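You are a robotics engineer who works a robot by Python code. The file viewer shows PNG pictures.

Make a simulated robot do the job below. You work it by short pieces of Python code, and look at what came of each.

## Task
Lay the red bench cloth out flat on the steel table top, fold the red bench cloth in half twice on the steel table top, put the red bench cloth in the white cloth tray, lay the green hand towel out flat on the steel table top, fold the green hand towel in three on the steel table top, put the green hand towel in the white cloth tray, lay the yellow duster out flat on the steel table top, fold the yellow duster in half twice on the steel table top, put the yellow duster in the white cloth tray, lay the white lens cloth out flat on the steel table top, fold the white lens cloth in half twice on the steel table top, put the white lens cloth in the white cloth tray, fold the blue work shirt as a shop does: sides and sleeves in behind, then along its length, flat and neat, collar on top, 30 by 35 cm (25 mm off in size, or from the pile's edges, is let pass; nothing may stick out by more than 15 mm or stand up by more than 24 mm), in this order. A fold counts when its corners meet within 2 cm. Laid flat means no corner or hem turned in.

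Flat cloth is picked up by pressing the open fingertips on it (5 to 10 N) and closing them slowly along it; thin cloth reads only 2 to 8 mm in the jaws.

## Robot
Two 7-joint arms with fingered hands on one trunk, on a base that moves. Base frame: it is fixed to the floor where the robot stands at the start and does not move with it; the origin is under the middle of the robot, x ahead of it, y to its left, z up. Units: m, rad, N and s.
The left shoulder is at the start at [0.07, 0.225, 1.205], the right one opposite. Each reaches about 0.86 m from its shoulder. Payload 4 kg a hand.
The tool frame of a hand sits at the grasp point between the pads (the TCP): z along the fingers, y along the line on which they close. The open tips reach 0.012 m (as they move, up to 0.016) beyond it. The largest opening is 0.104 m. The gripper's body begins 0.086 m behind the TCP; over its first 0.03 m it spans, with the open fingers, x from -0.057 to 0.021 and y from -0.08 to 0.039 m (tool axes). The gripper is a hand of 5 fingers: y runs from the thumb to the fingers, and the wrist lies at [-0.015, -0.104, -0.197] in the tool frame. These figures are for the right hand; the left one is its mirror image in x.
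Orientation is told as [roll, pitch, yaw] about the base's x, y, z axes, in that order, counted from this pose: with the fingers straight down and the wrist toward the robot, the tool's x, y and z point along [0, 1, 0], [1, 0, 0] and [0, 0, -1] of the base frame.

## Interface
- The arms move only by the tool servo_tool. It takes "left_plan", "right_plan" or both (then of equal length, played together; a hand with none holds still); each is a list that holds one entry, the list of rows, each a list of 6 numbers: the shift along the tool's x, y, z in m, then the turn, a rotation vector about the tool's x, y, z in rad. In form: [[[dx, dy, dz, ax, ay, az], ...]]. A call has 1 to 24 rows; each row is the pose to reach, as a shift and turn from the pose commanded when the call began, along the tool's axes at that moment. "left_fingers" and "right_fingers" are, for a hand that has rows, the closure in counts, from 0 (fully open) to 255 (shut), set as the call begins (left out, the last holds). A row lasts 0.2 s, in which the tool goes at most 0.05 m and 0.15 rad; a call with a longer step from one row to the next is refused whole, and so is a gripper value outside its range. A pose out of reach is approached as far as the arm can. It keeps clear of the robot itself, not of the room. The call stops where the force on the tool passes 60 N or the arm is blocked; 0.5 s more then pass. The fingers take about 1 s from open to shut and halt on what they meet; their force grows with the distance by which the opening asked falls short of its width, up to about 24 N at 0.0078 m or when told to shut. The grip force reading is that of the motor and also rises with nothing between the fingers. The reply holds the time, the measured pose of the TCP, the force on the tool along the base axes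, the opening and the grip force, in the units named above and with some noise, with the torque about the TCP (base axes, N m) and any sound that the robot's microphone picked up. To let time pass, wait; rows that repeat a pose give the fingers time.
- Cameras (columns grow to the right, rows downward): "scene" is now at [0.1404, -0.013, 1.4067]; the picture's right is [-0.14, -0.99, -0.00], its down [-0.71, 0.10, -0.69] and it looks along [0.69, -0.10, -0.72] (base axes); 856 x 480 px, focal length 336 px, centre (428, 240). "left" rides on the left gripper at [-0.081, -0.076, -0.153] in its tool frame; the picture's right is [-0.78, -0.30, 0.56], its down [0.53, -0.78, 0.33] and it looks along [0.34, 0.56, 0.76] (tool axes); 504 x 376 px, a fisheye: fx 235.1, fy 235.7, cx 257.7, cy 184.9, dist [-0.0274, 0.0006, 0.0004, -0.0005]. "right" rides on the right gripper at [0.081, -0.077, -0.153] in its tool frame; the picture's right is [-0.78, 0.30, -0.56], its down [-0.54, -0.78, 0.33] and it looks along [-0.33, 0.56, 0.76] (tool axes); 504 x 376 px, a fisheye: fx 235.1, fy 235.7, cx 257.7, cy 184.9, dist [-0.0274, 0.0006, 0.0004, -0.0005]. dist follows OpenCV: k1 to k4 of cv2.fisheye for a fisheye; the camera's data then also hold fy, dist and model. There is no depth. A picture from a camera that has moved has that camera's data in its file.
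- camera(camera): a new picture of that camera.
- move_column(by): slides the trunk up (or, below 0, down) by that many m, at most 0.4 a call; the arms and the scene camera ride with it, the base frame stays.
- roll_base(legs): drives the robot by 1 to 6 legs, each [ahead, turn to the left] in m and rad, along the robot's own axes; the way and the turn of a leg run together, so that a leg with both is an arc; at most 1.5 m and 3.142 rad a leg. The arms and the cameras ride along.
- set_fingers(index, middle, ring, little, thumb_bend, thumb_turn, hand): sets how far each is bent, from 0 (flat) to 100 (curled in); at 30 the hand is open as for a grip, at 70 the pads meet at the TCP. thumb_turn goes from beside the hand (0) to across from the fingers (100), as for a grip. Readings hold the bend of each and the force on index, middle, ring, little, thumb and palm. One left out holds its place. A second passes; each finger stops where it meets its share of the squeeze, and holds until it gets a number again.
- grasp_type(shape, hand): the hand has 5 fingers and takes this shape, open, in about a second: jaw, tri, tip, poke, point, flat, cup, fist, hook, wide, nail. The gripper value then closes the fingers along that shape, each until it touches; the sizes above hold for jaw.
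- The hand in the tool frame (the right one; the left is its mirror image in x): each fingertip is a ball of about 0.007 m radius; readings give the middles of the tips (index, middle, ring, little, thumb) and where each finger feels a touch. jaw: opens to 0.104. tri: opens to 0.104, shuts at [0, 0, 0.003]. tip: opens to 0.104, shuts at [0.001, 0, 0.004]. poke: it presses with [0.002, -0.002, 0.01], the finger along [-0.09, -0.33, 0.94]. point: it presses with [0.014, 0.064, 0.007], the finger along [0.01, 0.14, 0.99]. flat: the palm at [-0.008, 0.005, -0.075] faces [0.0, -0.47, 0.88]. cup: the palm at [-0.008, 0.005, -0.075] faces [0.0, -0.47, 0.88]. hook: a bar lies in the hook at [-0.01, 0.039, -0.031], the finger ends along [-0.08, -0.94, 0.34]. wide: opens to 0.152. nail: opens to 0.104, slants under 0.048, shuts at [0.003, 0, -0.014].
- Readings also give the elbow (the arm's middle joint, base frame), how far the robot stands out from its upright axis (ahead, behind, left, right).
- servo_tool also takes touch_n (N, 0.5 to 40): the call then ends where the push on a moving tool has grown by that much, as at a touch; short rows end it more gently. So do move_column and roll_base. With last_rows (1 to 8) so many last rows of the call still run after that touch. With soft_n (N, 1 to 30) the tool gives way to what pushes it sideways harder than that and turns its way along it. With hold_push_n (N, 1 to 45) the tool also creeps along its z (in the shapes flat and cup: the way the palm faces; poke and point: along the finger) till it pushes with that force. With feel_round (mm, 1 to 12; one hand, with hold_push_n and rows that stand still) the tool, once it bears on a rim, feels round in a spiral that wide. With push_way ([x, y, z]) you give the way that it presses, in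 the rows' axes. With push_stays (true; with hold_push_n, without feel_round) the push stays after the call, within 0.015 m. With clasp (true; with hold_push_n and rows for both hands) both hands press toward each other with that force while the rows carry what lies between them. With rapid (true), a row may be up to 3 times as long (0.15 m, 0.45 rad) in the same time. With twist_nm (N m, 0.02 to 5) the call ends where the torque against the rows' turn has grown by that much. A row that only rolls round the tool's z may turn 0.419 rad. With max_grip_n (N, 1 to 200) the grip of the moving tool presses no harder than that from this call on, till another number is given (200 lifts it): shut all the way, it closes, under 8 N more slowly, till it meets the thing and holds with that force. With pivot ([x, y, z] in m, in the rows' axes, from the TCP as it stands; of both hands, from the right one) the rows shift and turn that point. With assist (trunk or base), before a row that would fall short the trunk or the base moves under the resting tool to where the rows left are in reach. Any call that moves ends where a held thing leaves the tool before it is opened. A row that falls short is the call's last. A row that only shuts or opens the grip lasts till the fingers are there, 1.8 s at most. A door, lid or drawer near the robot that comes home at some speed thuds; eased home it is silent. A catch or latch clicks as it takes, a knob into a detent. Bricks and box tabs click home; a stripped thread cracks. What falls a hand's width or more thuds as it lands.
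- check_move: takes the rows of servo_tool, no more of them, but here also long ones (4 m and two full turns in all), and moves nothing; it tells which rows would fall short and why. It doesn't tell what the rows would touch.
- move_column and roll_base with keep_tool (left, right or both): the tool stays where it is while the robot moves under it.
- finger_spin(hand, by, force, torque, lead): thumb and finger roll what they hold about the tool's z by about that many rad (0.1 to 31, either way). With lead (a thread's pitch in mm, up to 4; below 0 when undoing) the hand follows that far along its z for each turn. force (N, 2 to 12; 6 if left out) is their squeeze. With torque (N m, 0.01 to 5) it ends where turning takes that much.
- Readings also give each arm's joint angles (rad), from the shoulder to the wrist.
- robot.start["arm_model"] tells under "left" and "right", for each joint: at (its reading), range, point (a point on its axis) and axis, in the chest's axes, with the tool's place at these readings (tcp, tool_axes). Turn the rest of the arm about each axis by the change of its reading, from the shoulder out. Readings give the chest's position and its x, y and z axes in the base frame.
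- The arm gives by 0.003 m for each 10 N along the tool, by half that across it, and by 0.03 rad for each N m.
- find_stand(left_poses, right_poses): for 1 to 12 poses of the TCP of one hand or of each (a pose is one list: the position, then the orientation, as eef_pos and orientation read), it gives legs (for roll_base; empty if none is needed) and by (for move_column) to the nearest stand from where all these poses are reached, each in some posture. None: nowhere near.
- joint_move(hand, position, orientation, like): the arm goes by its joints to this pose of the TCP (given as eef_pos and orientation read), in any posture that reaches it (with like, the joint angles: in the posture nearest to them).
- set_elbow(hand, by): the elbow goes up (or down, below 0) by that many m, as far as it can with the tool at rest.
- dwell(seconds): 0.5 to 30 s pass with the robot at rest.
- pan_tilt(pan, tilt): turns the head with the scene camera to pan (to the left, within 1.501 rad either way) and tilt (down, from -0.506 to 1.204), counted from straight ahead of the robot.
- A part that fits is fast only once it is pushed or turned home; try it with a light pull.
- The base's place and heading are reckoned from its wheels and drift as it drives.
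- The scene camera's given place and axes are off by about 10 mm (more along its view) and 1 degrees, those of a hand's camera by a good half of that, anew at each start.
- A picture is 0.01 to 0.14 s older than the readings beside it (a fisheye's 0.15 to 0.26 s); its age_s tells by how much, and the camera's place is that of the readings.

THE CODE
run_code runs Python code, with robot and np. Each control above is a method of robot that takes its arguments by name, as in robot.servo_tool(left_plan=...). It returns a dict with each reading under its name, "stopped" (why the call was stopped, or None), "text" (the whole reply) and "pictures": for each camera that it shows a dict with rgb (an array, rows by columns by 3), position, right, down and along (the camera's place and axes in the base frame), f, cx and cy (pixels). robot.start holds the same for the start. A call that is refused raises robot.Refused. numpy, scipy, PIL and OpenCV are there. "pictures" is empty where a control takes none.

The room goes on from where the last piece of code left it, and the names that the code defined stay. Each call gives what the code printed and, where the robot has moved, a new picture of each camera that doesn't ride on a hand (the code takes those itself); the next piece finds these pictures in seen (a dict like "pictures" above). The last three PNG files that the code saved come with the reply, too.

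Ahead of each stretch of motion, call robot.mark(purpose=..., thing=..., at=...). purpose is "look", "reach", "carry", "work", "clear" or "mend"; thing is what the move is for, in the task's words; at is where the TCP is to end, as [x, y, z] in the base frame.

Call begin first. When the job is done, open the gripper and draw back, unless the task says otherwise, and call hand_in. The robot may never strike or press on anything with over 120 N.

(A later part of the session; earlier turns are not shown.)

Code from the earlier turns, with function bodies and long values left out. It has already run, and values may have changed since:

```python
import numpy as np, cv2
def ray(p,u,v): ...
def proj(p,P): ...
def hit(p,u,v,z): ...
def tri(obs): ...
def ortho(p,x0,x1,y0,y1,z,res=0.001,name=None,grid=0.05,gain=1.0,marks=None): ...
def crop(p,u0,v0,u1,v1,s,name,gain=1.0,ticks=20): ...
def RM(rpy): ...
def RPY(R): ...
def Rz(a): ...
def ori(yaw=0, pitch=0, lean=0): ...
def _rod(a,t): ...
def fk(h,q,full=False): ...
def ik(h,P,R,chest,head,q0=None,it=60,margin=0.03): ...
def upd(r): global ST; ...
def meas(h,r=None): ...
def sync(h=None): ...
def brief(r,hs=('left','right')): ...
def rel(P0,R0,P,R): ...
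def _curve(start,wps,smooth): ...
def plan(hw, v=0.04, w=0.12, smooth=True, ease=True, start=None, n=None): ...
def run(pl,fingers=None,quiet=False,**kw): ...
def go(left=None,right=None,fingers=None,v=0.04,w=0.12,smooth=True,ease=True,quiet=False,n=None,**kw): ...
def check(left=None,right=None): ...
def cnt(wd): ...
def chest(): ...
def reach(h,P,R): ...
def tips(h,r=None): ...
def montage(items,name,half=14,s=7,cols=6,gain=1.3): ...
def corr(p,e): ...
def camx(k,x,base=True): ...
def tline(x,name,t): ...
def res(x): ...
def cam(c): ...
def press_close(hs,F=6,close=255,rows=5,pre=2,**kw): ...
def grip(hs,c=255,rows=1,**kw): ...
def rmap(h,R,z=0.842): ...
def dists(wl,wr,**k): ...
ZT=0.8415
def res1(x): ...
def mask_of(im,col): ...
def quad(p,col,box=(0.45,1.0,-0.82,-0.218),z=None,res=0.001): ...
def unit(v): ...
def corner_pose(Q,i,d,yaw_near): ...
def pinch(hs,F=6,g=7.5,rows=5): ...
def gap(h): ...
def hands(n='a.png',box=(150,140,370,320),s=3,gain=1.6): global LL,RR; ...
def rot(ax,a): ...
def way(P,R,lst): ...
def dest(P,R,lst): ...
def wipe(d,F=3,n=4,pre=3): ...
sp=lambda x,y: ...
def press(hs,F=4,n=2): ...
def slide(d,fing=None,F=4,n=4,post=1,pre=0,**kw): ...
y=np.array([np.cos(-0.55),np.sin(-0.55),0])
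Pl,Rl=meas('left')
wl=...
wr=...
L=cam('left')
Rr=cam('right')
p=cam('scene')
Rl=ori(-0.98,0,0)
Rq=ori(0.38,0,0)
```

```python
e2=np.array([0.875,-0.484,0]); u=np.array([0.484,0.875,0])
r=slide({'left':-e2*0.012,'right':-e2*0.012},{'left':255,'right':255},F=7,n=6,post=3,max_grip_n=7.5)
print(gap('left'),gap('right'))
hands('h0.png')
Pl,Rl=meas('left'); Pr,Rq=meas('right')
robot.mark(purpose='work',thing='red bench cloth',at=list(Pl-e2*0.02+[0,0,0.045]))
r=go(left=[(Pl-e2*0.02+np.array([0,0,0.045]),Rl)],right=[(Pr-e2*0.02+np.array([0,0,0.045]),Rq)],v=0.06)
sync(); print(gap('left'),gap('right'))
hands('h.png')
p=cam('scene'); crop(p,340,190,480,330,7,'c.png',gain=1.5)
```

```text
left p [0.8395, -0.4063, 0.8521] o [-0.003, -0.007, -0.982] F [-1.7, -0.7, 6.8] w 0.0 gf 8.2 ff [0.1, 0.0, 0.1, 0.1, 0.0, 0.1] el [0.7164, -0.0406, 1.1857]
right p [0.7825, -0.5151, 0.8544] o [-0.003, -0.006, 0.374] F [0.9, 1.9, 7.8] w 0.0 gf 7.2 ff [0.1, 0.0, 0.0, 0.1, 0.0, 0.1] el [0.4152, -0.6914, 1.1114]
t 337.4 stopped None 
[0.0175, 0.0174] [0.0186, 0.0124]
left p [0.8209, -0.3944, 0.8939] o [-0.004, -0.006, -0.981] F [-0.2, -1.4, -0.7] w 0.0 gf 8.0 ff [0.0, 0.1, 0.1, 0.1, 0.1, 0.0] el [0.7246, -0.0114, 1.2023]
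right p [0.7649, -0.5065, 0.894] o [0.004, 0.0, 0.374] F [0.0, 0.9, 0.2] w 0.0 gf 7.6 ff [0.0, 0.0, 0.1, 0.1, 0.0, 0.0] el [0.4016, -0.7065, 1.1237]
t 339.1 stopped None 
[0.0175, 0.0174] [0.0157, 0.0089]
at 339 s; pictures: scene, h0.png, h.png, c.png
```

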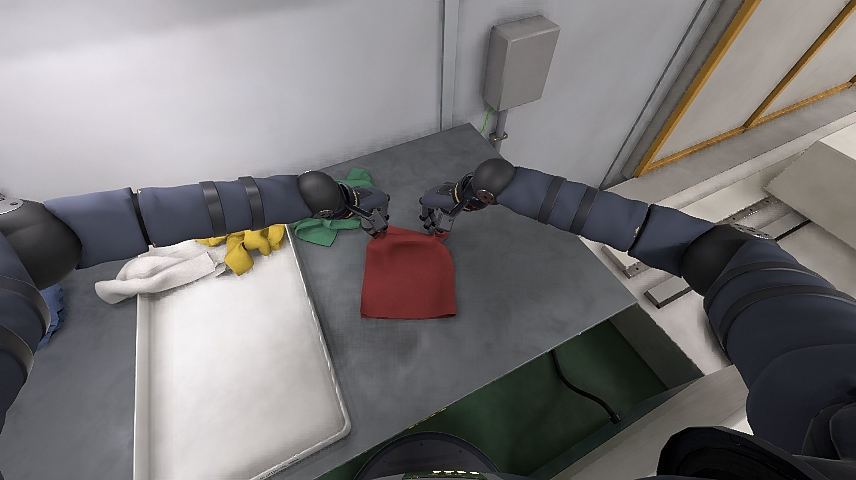

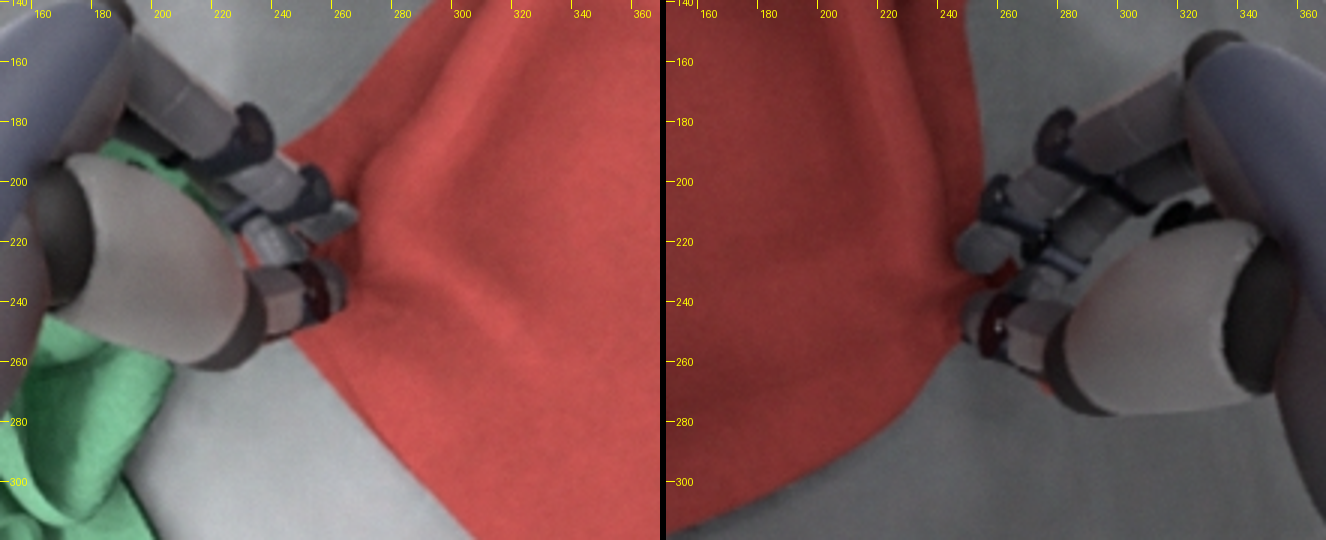

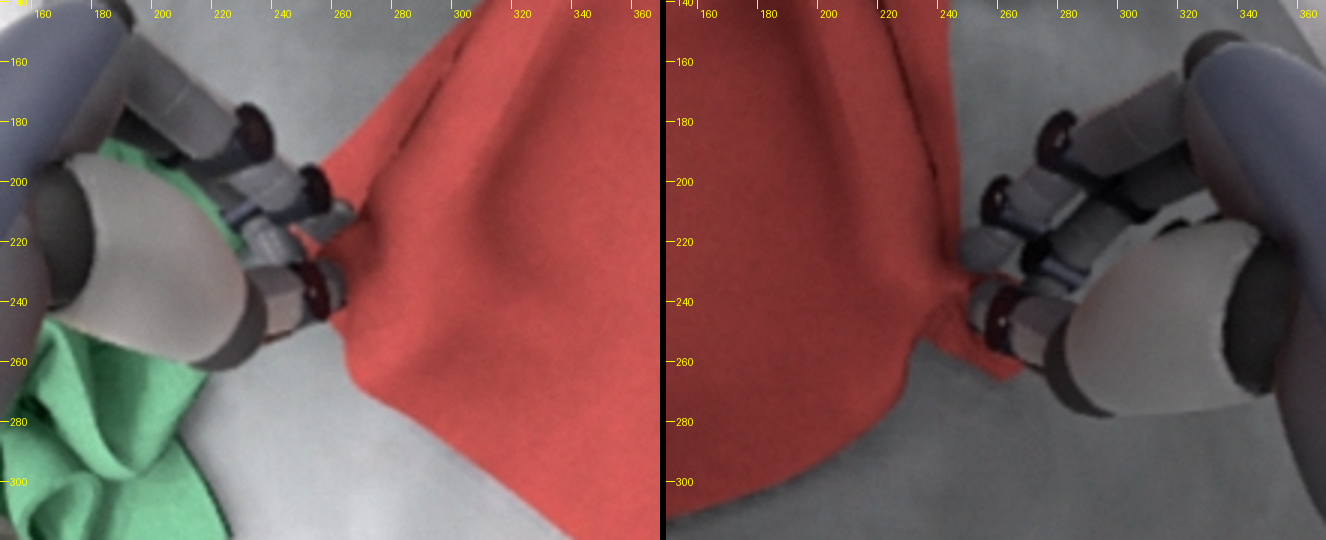

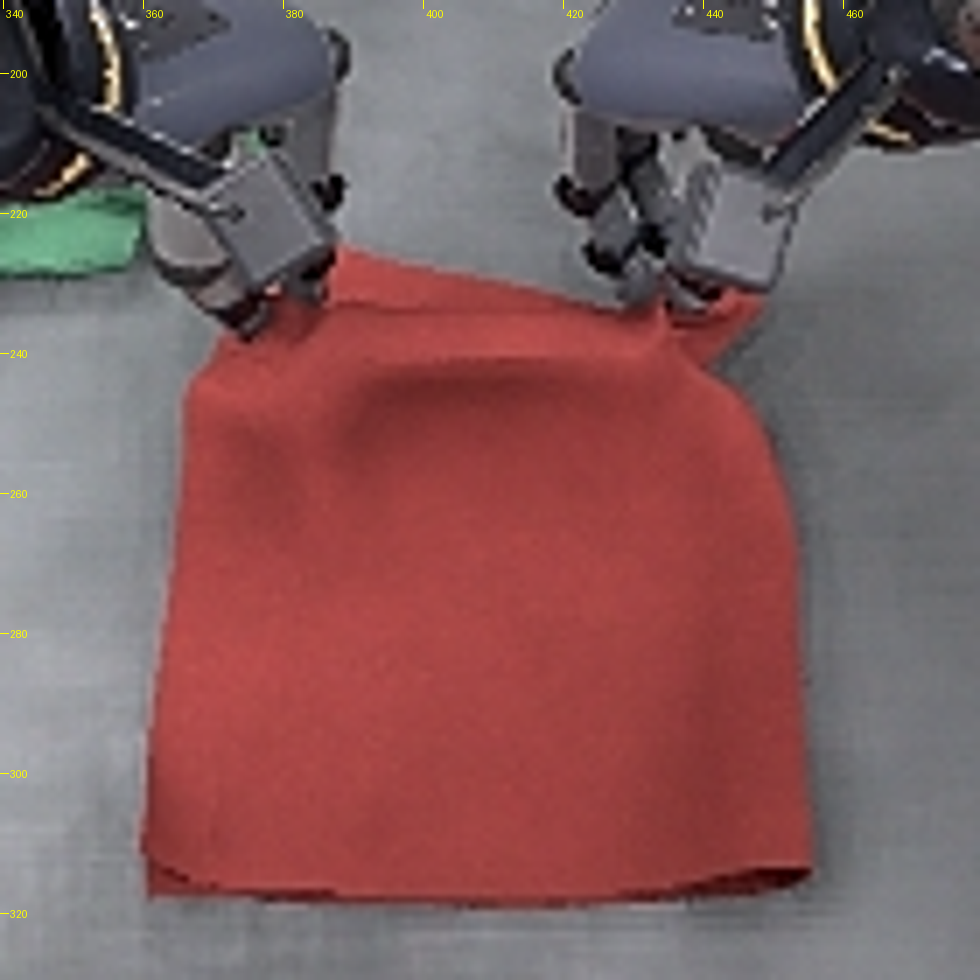

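```python
A=hit(p,360.5,317.5,ZT+0.002); S0=hit(p,455,314.5,ZT+0.012); print(A,S0)
q=hit(p,365,260,ZT+0.003); e2=unit((q-A)*[1,1,0]); u=np.array([-e2[1],e2[0],0]); print(e2,u,(S0-A)@e2,(S0-A)@u)
Pl,Rl=meas('left'); Pr,Rq=meas('right')
print([((P-A)@e2,(P-A)@u) for P in (Pl,Pr)])
def AB(b,a,z): 
    P=A+b*e2+a*u; P[2]=z; return P
import inspect
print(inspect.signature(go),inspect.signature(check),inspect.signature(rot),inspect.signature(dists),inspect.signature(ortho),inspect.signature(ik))
for roll in [0.35,0.5,0.65]:
    wl=[(AB(b,a,z),rot(-u,roll*k)@Rl) for b,a,z,k in [(0.14,-0.025,0.912,0.25),(0.10,-0.025,0.914,0.6),(0.06,-0.025,0.895,1),(0.045,-0.025,0.882,1)]]
    wr=[(AB(b,a,z),rot(-u,roll*k)@Rq) for b,a,z,k in [(0.14,-0.15,0.912,0.25),(0.10,-0.15,0.914,0.6),(0.06,-0.15,0.895,1),(0.045,-0.15,0.882,1)]]
    r=check(left=wl,right=wr); print(roll,r['text'][:400])
    for w,sg in((wl,-1),(wr,1)):
        P,R=w[-1]; print(np.round(P+R@[sg*0.081,-0.077,-0.153],3),np.round(P+R@[-sg*0.015,-0.104,-0.197],3))
```

```text
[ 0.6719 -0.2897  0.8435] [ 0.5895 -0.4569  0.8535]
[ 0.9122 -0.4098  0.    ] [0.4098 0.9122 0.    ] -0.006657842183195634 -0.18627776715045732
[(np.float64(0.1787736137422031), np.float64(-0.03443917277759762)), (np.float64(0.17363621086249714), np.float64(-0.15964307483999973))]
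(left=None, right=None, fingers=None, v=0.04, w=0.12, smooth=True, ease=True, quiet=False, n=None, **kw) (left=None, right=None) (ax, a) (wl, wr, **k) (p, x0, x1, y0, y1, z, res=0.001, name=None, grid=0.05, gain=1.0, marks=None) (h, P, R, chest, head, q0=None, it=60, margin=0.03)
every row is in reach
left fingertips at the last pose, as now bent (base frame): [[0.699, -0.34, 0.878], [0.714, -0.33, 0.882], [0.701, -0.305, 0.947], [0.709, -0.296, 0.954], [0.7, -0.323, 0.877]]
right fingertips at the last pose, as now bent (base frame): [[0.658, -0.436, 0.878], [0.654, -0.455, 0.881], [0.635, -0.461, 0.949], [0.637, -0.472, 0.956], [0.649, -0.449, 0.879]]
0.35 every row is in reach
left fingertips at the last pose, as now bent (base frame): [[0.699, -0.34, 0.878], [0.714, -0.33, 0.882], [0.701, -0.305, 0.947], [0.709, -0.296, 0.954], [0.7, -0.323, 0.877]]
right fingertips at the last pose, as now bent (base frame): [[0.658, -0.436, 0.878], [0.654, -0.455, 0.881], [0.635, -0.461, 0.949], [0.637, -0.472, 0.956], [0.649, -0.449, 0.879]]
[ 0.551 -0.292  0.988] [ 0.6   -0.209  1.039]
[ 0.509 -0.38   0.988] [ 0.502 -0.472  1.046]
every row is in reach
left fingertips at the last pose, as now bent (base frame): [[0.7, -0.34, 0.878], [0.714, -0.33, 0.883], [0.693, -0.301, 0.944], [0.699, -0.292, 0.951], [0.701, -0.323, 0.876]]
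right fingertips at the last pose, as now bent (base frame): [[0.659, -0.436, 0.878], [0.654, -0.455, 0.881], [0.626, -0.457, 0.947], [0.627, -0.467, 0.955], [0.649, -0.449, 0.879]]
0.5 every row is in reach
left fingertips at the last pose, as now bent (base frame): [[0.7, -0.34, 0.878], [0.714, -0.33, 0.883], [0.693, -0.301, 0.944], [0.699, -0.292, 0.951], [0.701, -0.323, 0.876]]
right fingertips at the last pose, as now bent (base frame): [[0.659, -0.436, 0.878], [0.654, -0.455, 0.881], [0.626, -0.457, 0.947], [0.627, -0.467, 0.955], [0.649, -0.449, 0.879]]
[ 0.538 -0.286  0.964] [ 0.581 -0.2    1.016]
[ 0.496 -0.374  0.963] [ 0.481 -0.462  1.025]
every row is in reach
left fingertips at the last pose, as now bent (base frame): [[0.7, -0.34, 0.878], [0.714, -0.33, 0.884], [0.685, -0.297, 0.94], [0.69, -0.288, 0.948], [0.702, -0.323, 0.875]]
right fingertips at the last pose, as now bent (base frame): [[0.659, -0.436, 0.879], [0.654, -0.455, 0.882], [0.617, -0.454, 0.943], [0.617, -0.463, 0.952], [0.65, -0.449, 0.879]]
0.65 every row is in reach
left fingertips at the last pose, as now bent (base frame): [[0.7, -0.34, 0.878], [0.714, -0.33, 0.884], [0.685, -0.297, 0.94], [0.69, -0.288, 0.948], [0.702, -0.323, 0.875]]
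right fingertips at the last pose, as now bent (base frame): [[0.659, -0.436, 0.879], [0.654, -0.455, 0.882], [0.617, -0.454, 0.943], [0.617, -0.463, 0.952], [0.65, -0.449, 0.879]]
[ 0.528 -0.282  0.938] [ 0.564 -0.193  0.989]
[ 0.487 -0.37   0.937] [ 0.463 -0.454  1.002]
at 339 s; pictures: scene
```

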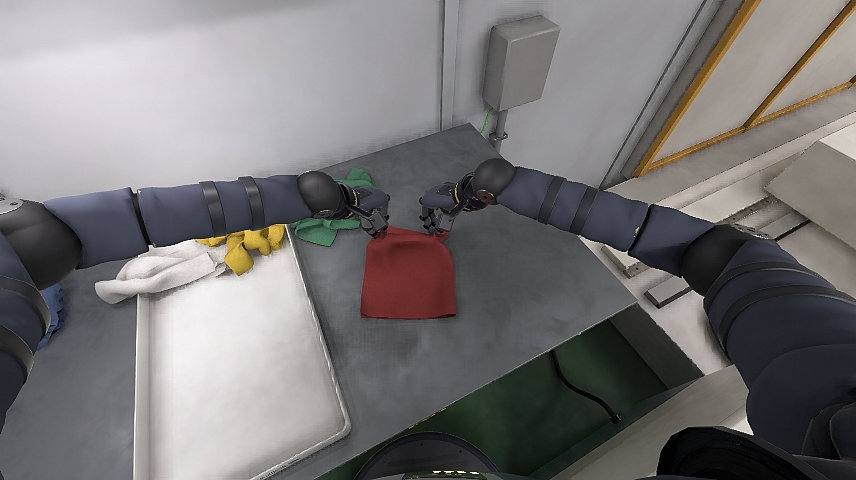

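```python
robot.mark(purpose='work',thing='red bench cloth',at=list(AB(0.085,-0.031,0.908)))
roll=0.5
W=[(0.145,0.915,0.25),(0.11,0.918,0.55),(0.085,0.908,0.8)]
r=go(left=[(AB(b,-0.031,z),rot(-u,roll*k)@Rl) for b,z,k in W],right=[(AB(b,-0.159,z),rot(-u,roll*k)@Rq) for b,z,k in W],v=0.06)
sync(); print(gap('left'),gap('right'))
hands('h.png',box=(100,40,420,340),s=2)
p=cam('scene'); crop(p,330,200,490,340,6,'c.png',gain=1.5)
```

```text
left p [0.7361, -0.3543, 0.909] o [0.212, -0.342, -1.014] F [0.1, -1.1, -0.6] w 0.0 gf 7.7 ff [0.0, 0.0, 0.0, 0.1, 0.1, 0.0] el [0.6783, 0.0684, 1.1373]
right p [0.6848, -0.4683, 0.9085] o [-0.29, -0.279, 0.42] F [0.5, 0.2, 0.3] w 0.0 gf 7.3 ff [0.0, 0.0, 0.0, 0.0, 0.1, 0.1] el [0.313, -0.7167, 1.0848]
t 340.9 stopped None 
[0.0175, 0.0174] [0.0167, 0.0089]
at 341 s; pictures: scene, h.png, c.png
```

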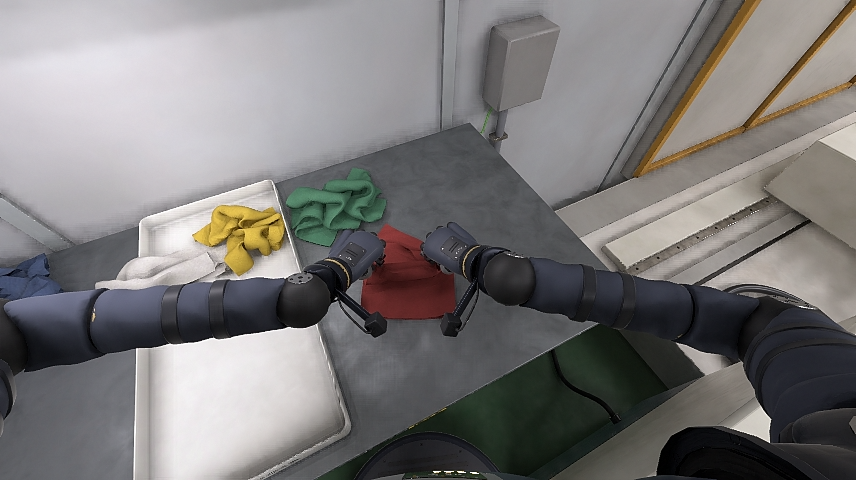

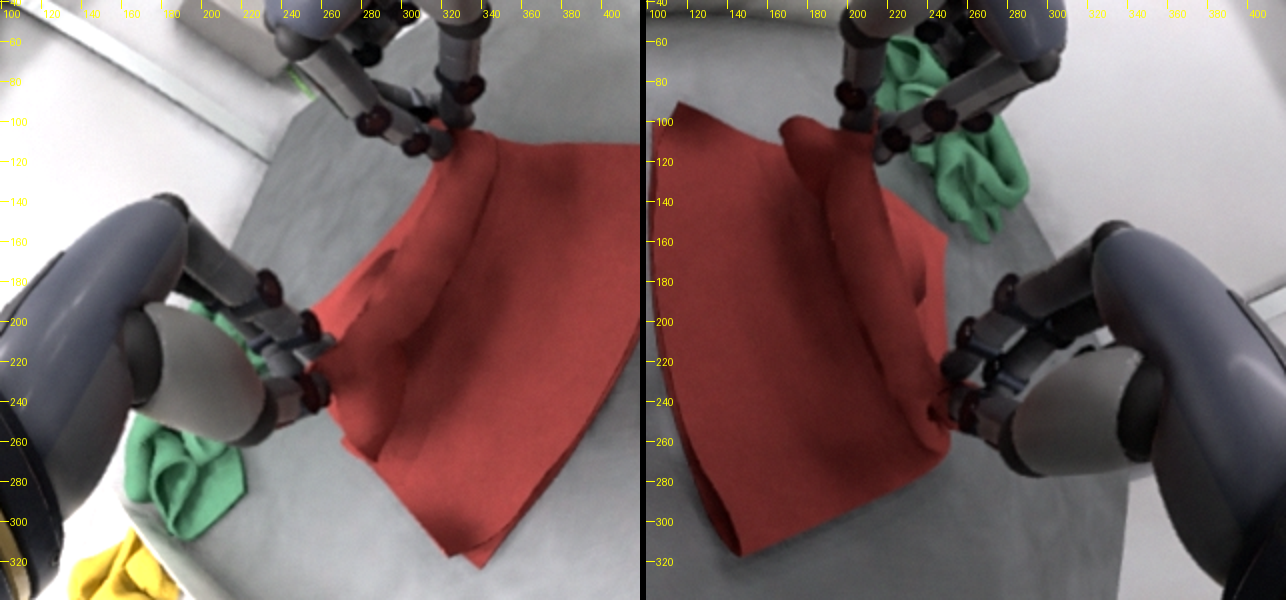

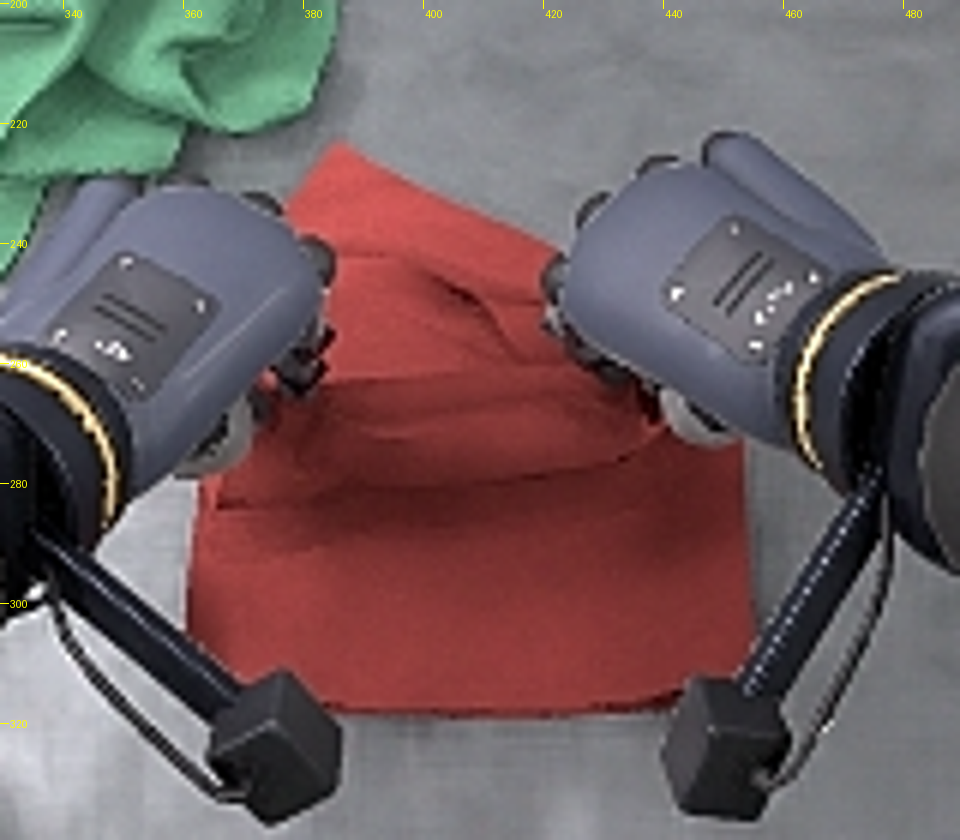

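```python
robot.mark(purpose='work',thing='red bench cloth',at=list(AB(0.055,-0.028,0.888)))
W=[(0.068,0.899,0.55),(0.055,0.888,0.68)]
r=go(left=[(AB(b,-0.028,z),rot(-u,k)@Rl) for b,z,k in W],right=[(AB(b,-0.158,z),rot(-u,k)@Rq) for b,z,k in W],v=0.05)
sync(); print(gap('left'),gap('right'))
hands('h.png',box=(130,60,400,330),s=2.5)
p=cam('scene'); crop(p,330,200,490,340,6,'c.png',gain=1.5)
```

```text
left p [0.7125, -0.3365, 0.8885] o [0.401, -0.567, -1.105] F [0.1, 0.0, -0.5] w 0.0 gf 7.7 ff [0.0, 0.1, 0.0, 0.1, 0.0, 0.0] el [0.6398, 0.0864, 1.0982]
right p [0.6581, -0.4588, 0.8857] o [-0.523, -0.448, 0.495] F [-0.3, 0.3, 0.0] w 0.0 gf 7.9 ff [0.0, 0.1, 0.0, 0.1, 0.1, 0.1] el [0.2563, -0.692, 1.044]
t 343.1 stopped None 
[0.0175, 0.0174] [0.0165, 0.0093]
Traceback (most recent call last):
  File "code111", line 5, in <module>
    hands('h.png',box=(130,60,400,330),s=2.5)
    ~~~~~^^^^^^^^^^^^^^^^^^^^^^^^^^^^^^^^^^^^
  File "code64", line 15, in hands
    crop(p,*box,s,'_t.png',gain=gain); ims.append(Image.open('_t.png').copy())
    ~~~~^^^^^^^^^^^^^^^^^^^^^^^^^^^^^
TypeError: 'float' object cannot be interpreted as an integer
at 343 s; pictures: scene
```

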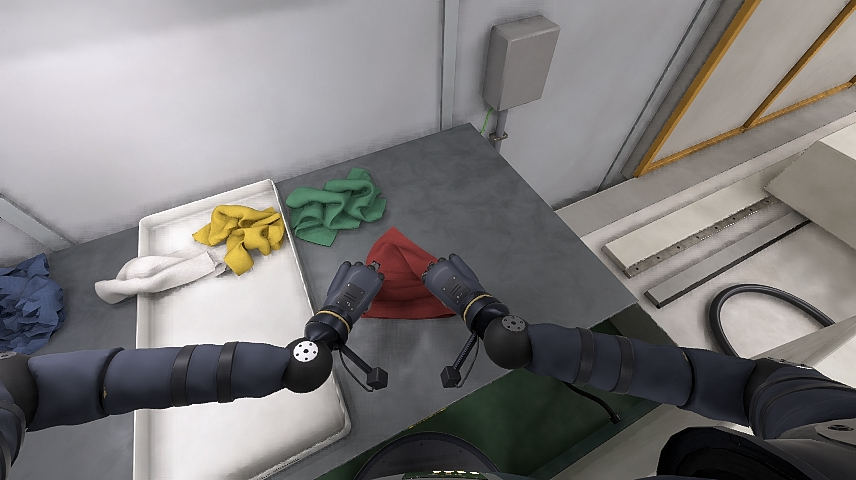

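```python
hands('h.png',box=(160,70,380,290),s=3)
p=cam('scene'); crop(p,330,200,490,340,6,'c.png',gain=1.5)
```

```text
at 343 s; pictures: h.png, c.png
```

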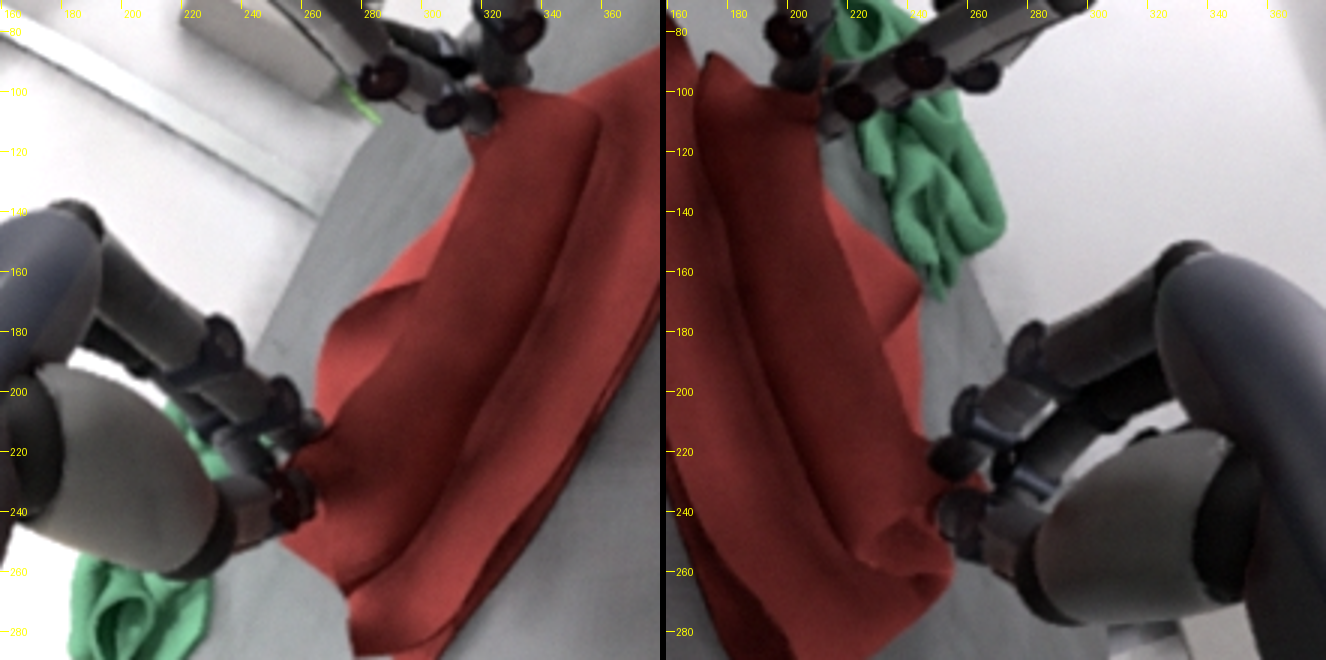

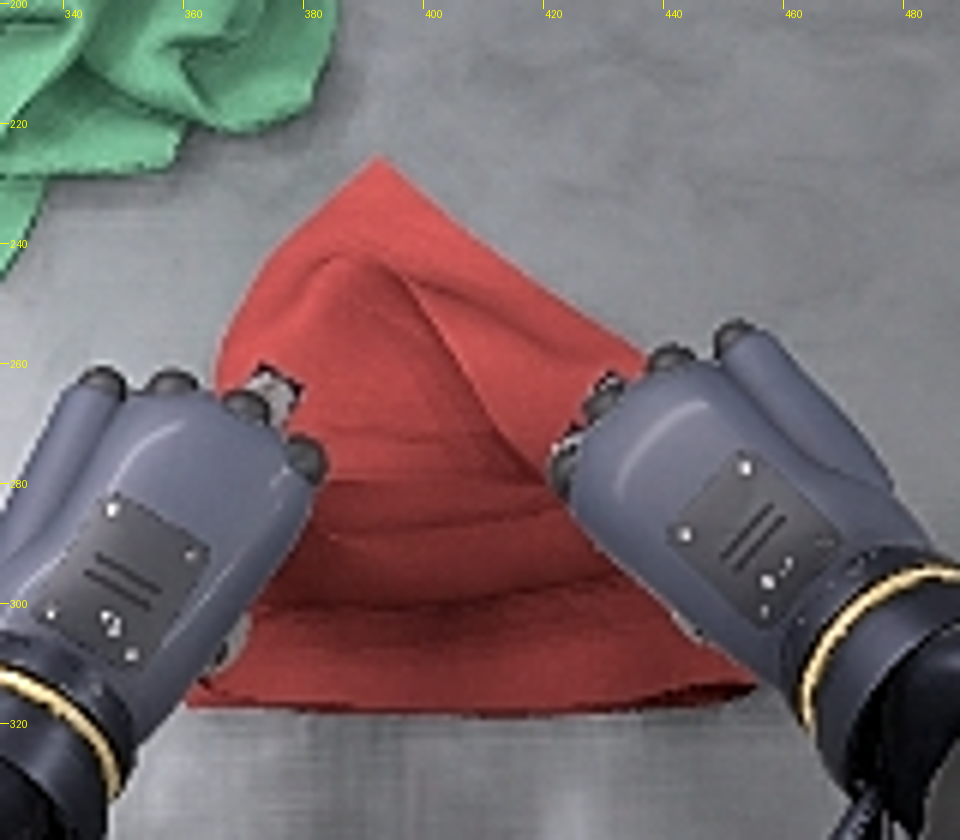

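```python
robot.mark(purpose='work',thing='red bench cloth',at=list(AB(0.055,-0.028,0.888)))
r=grip(['left','right'],cnt(0.03),rows=3); sync()
hands('h.png',box=(160,70,380,290),s=3)
p=cam('scene'); crop(p,330,200,490,340,6,'c.png',gain=1.5)
```

```text
left p [0.7123, -0.3365, 0.8886] o [0.401, -0.567, -1.107] F [0.0, -0.1, -1.2] w 0.031 gf 0.0 ff [0.0, 0.0, 0.0, 0.0, 0.1, 0.1] el [0.6398, 0.0864, 1.0982]
right p [0.658, -0.4588, 0.8859] o [-0.523, -0.448, 0.495] F [-1.1, -1.4, -0.7] w 0.0303 gf 0.0 ff [0.1, 0.0, 0.1, 0.0, 0.0, 0.0] el [0.2563, -0.692, 1.044]
t 344.7 stopped None
at 345 s; pictures: scene, h.png, c.png
```

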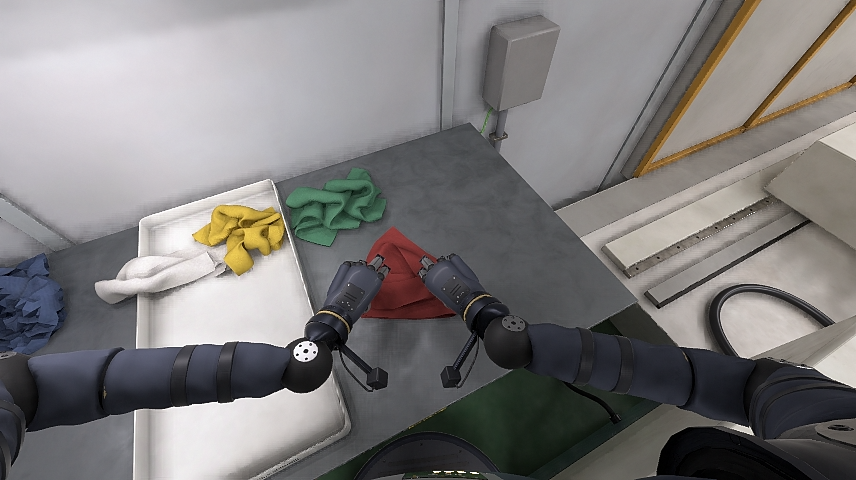

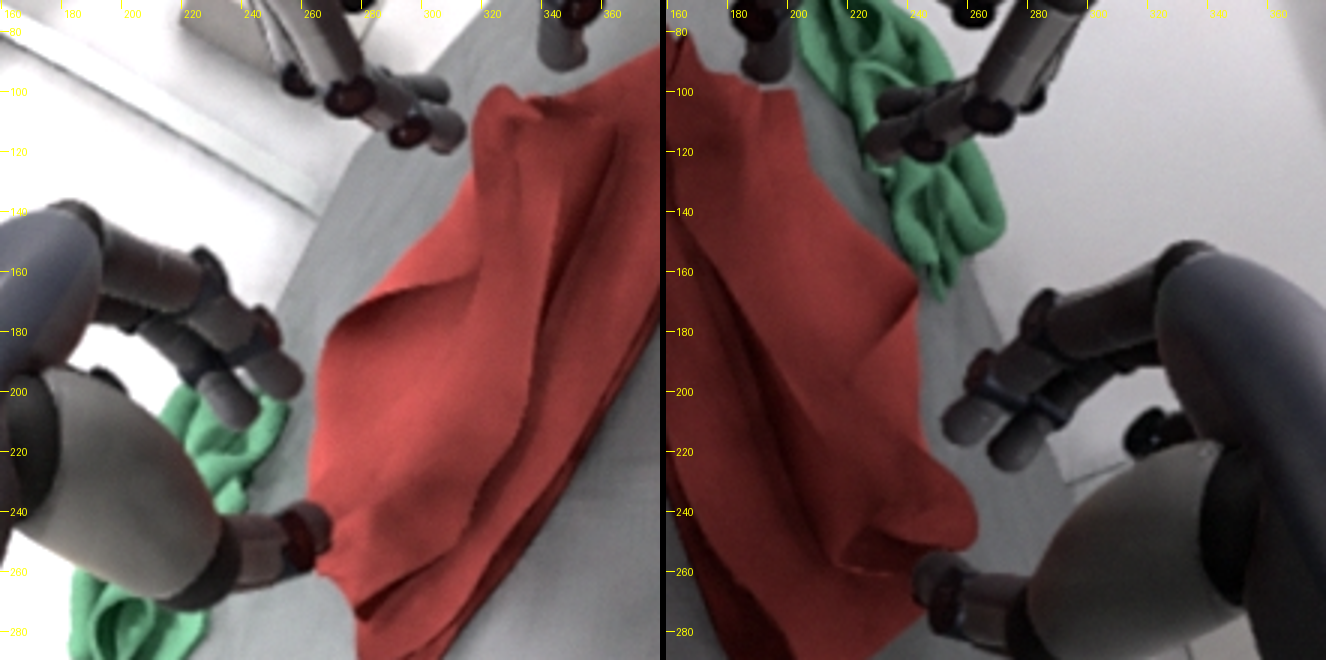

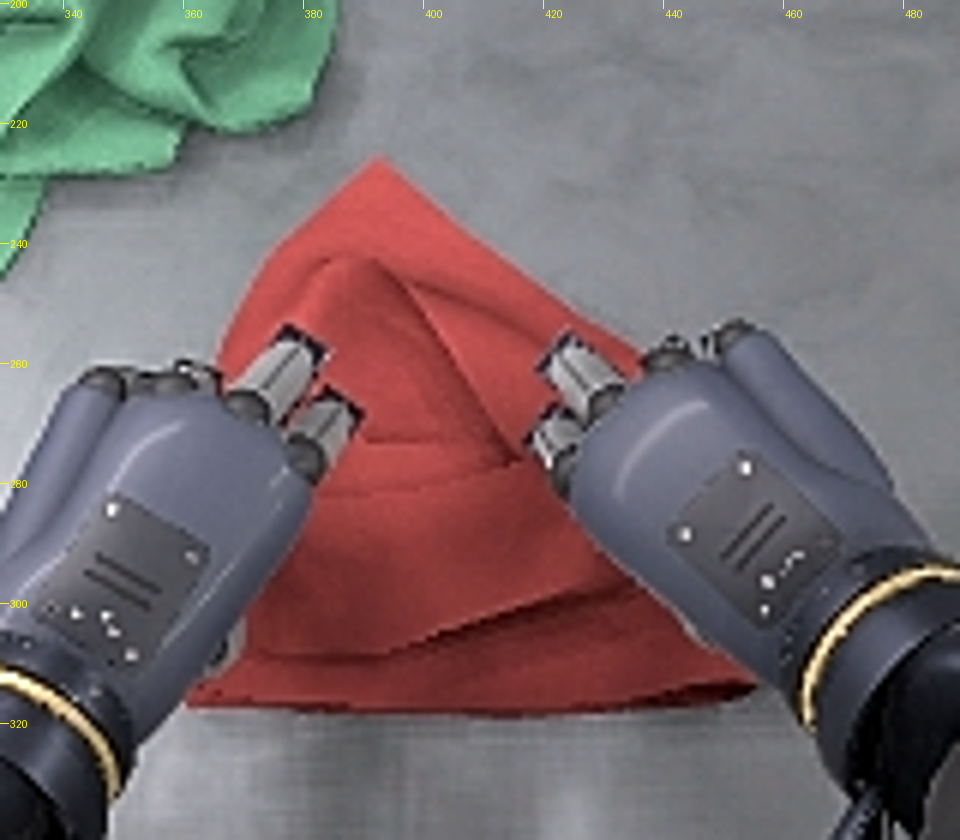

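```python
robot.mark(purpose='mend',thing='red bench cloth',at=list(AB(0.09,0.0,0.92)))
Rl0=ori(-1.1,0,0); Rq0=ori(0.35,0,0)
r=go(left=[(AB(0.06,-0.02,0.905),rot(-u,0.5)@Rl),(AB(0.09,0.01,0.925),Rl0)],right=[(AB(0.06,-0.165,0.905),rot(-u,0.5)@Rq),(AB(0.09,-0.195,0.925),Rq0)],v=0.1,w=0.14)
sync()
L=cam('left'); Rr=cam('right'); p=cam('scene')
ortho(L,0.58,0.90,-0.56,-0.26,ZT+0.012,res=0.0003,name='l.png',grid=0.02,gain=1.3)
ortho(Rr,0.58,0.90,-0.56,-0.26,ZT+0.012,res=0.0003,name='r.png',grid=0.02,gain=1.6)
crop(p,340,210,470,330,8,'c.png',gain=1.5)
```

```text
left p [0.7599, -0.318, 0.926] o [0.001, 0.005, -1.096] F [0.5, 0.4, -0.1] w 0.031 gf 0.0 ff [0.0, 0.0, 0.0, 0.1, 0.1, 0.0] el [0.7115, 0.0681, 1.2386]
right p [0.6734, -0.5036, 0.9261] o [-0.003, -0.005, 0.356] F [0.4, 0.3, 0.4] w 0.0303 gf 0.1 ff [0.1, 0.0, 0.1, 0.0, 0.1, 0.1] el [0.3345, -0.7466, 1.1366]
t 347.1 stopped None
at 347 s; pictures: scene, l.png, r.png, c.png
```

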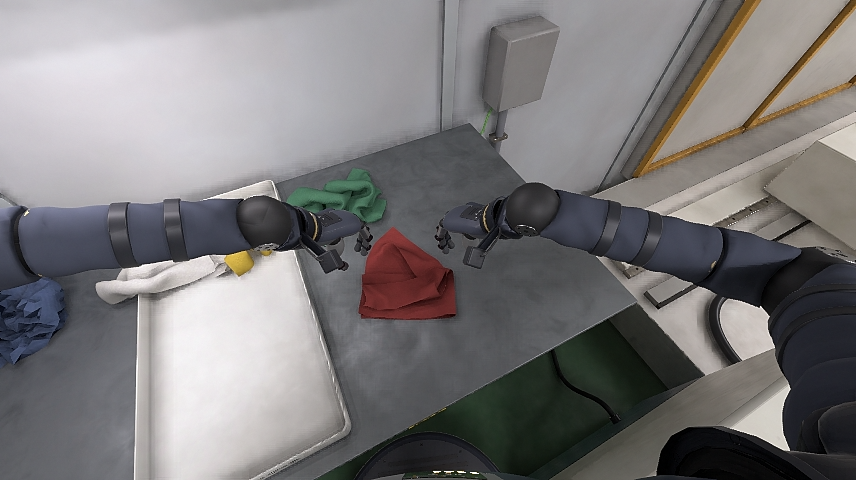

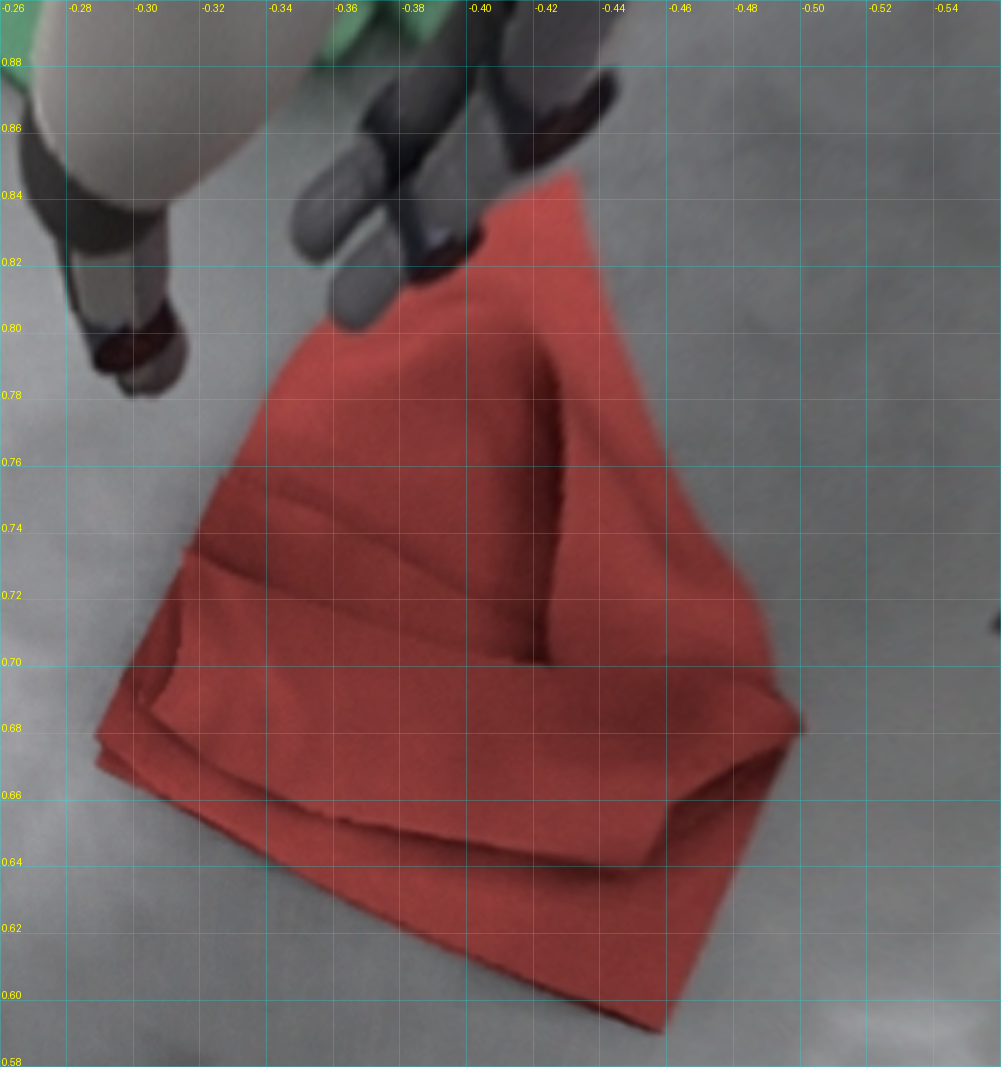

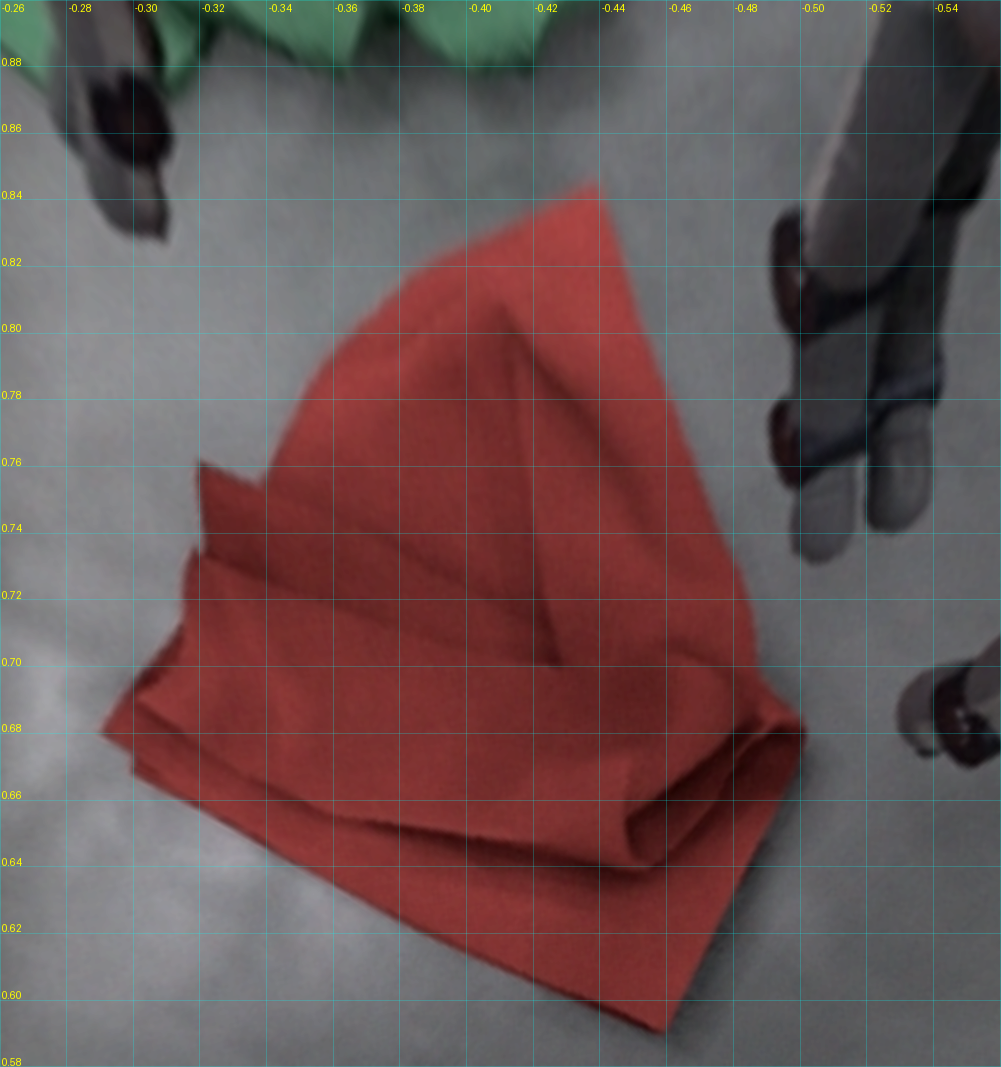

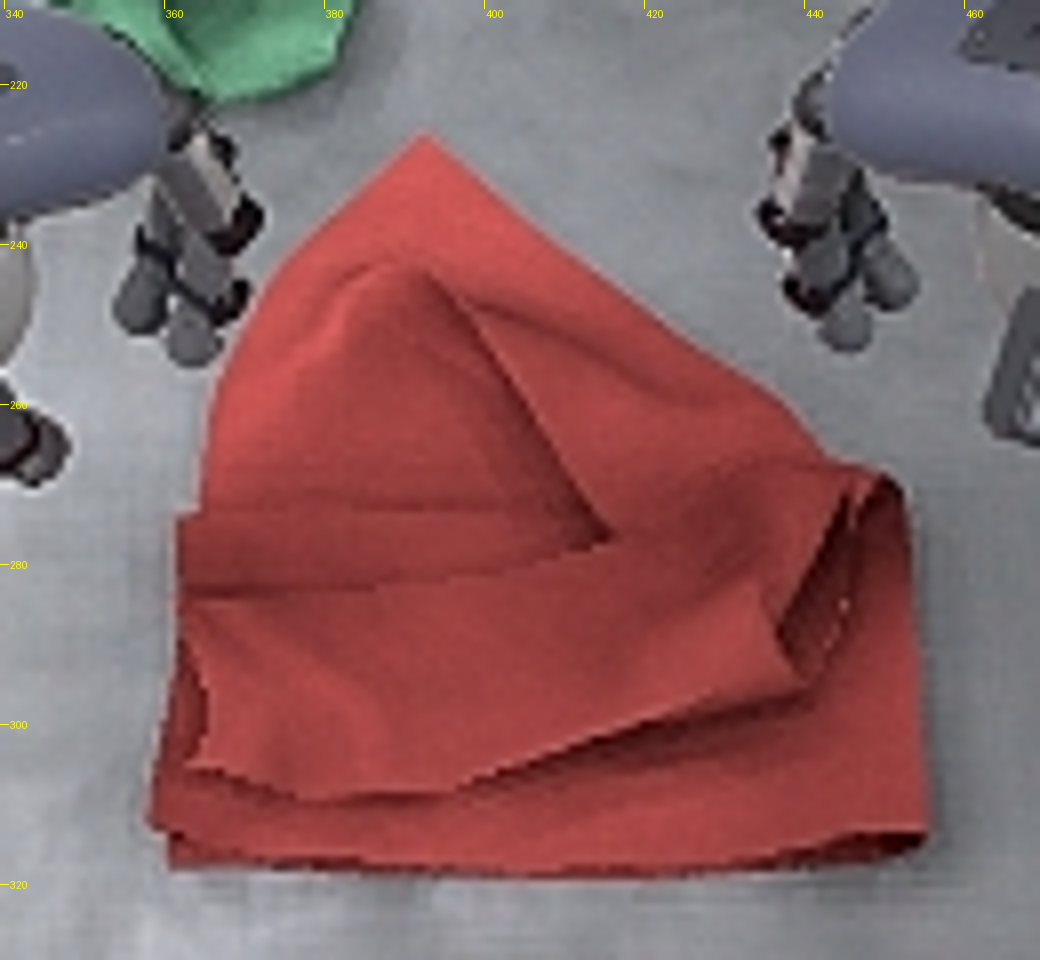

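```python
def triO(lst,z0):
    return tri([(p_,*proj(p_,np.array([x,y,z0]))) for p_,x,y in lst])
z0=ZT+0.012
def T(l,r,s):
    a=[]
    if l: a.append((L,*proj(L,np.array([*l,z0]))))
    if r: a.append((Rr,*proj(Rr,np.array([*r,z0]))))
    if s: a.append((p,*s))
    return tri(a)
print('B',T((0.735,-0.315),(0.735,-0.318),(362,284)))
print('edge mid',T((0.70,-0.424),(0.70,-0.428),(416,277)))
print('crestL',T((0.688,-0.304),(0.69,-0.303),(363,305)))
print('crestR',T((0.638,-0.45),(0.638,-0.452),(440,296)))
print('apexL',T((0.757,-0.327),(0.761,-0.32),(361.5,274)))
print('C',T((0.848,-0.433),(0.845,-0.439),(392.5,226)))
print('apexR',T((0.682,-0.501),(0.682,-0.50),(450,269)))
print('D',T((0.679,-0.289),(0.68,-0.29),(358,312.5)))
crop(Rr,150,170,290,310,7,'r.png',gain=1.9)
crop(L,270,120,420,300,6,'l.png',gain=1.4)
```

```text
B (array([ 0.7368, -0.3166,  0.8511]), [0.0014, 0.0001, 0.0015])
edge mid (array([ 0.702 , -0.4268,  0.8493]), [0.0009, 0.0008, 0.001])
crestL (array([ 0.6887, -0.3037,  0.8555]), [0.0011, 0.0006, 0.001])
crestR (array([ 0.6385, -0.451 ,  0.8521]), [0.0005, 0.001, 0.0012])
apexL (array([ 0.7532, -0.325 ,  0.8626]), [0.0008, 0.0004, 0.0007])
C (array([ 0.8559, -0.4381,  0.8449]), [0.0006, 0.0006, 0.0012])
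apexR (array([ 0.6819, -0.4984,  0.8565]), [0.0005, 0.0016, 0.0019])
D (array([ 0.6799, -0.2891,  0.8527]), [0.0008, 0.0006, 0.0004])
at 347 s; pictures: r.png, l.png
```

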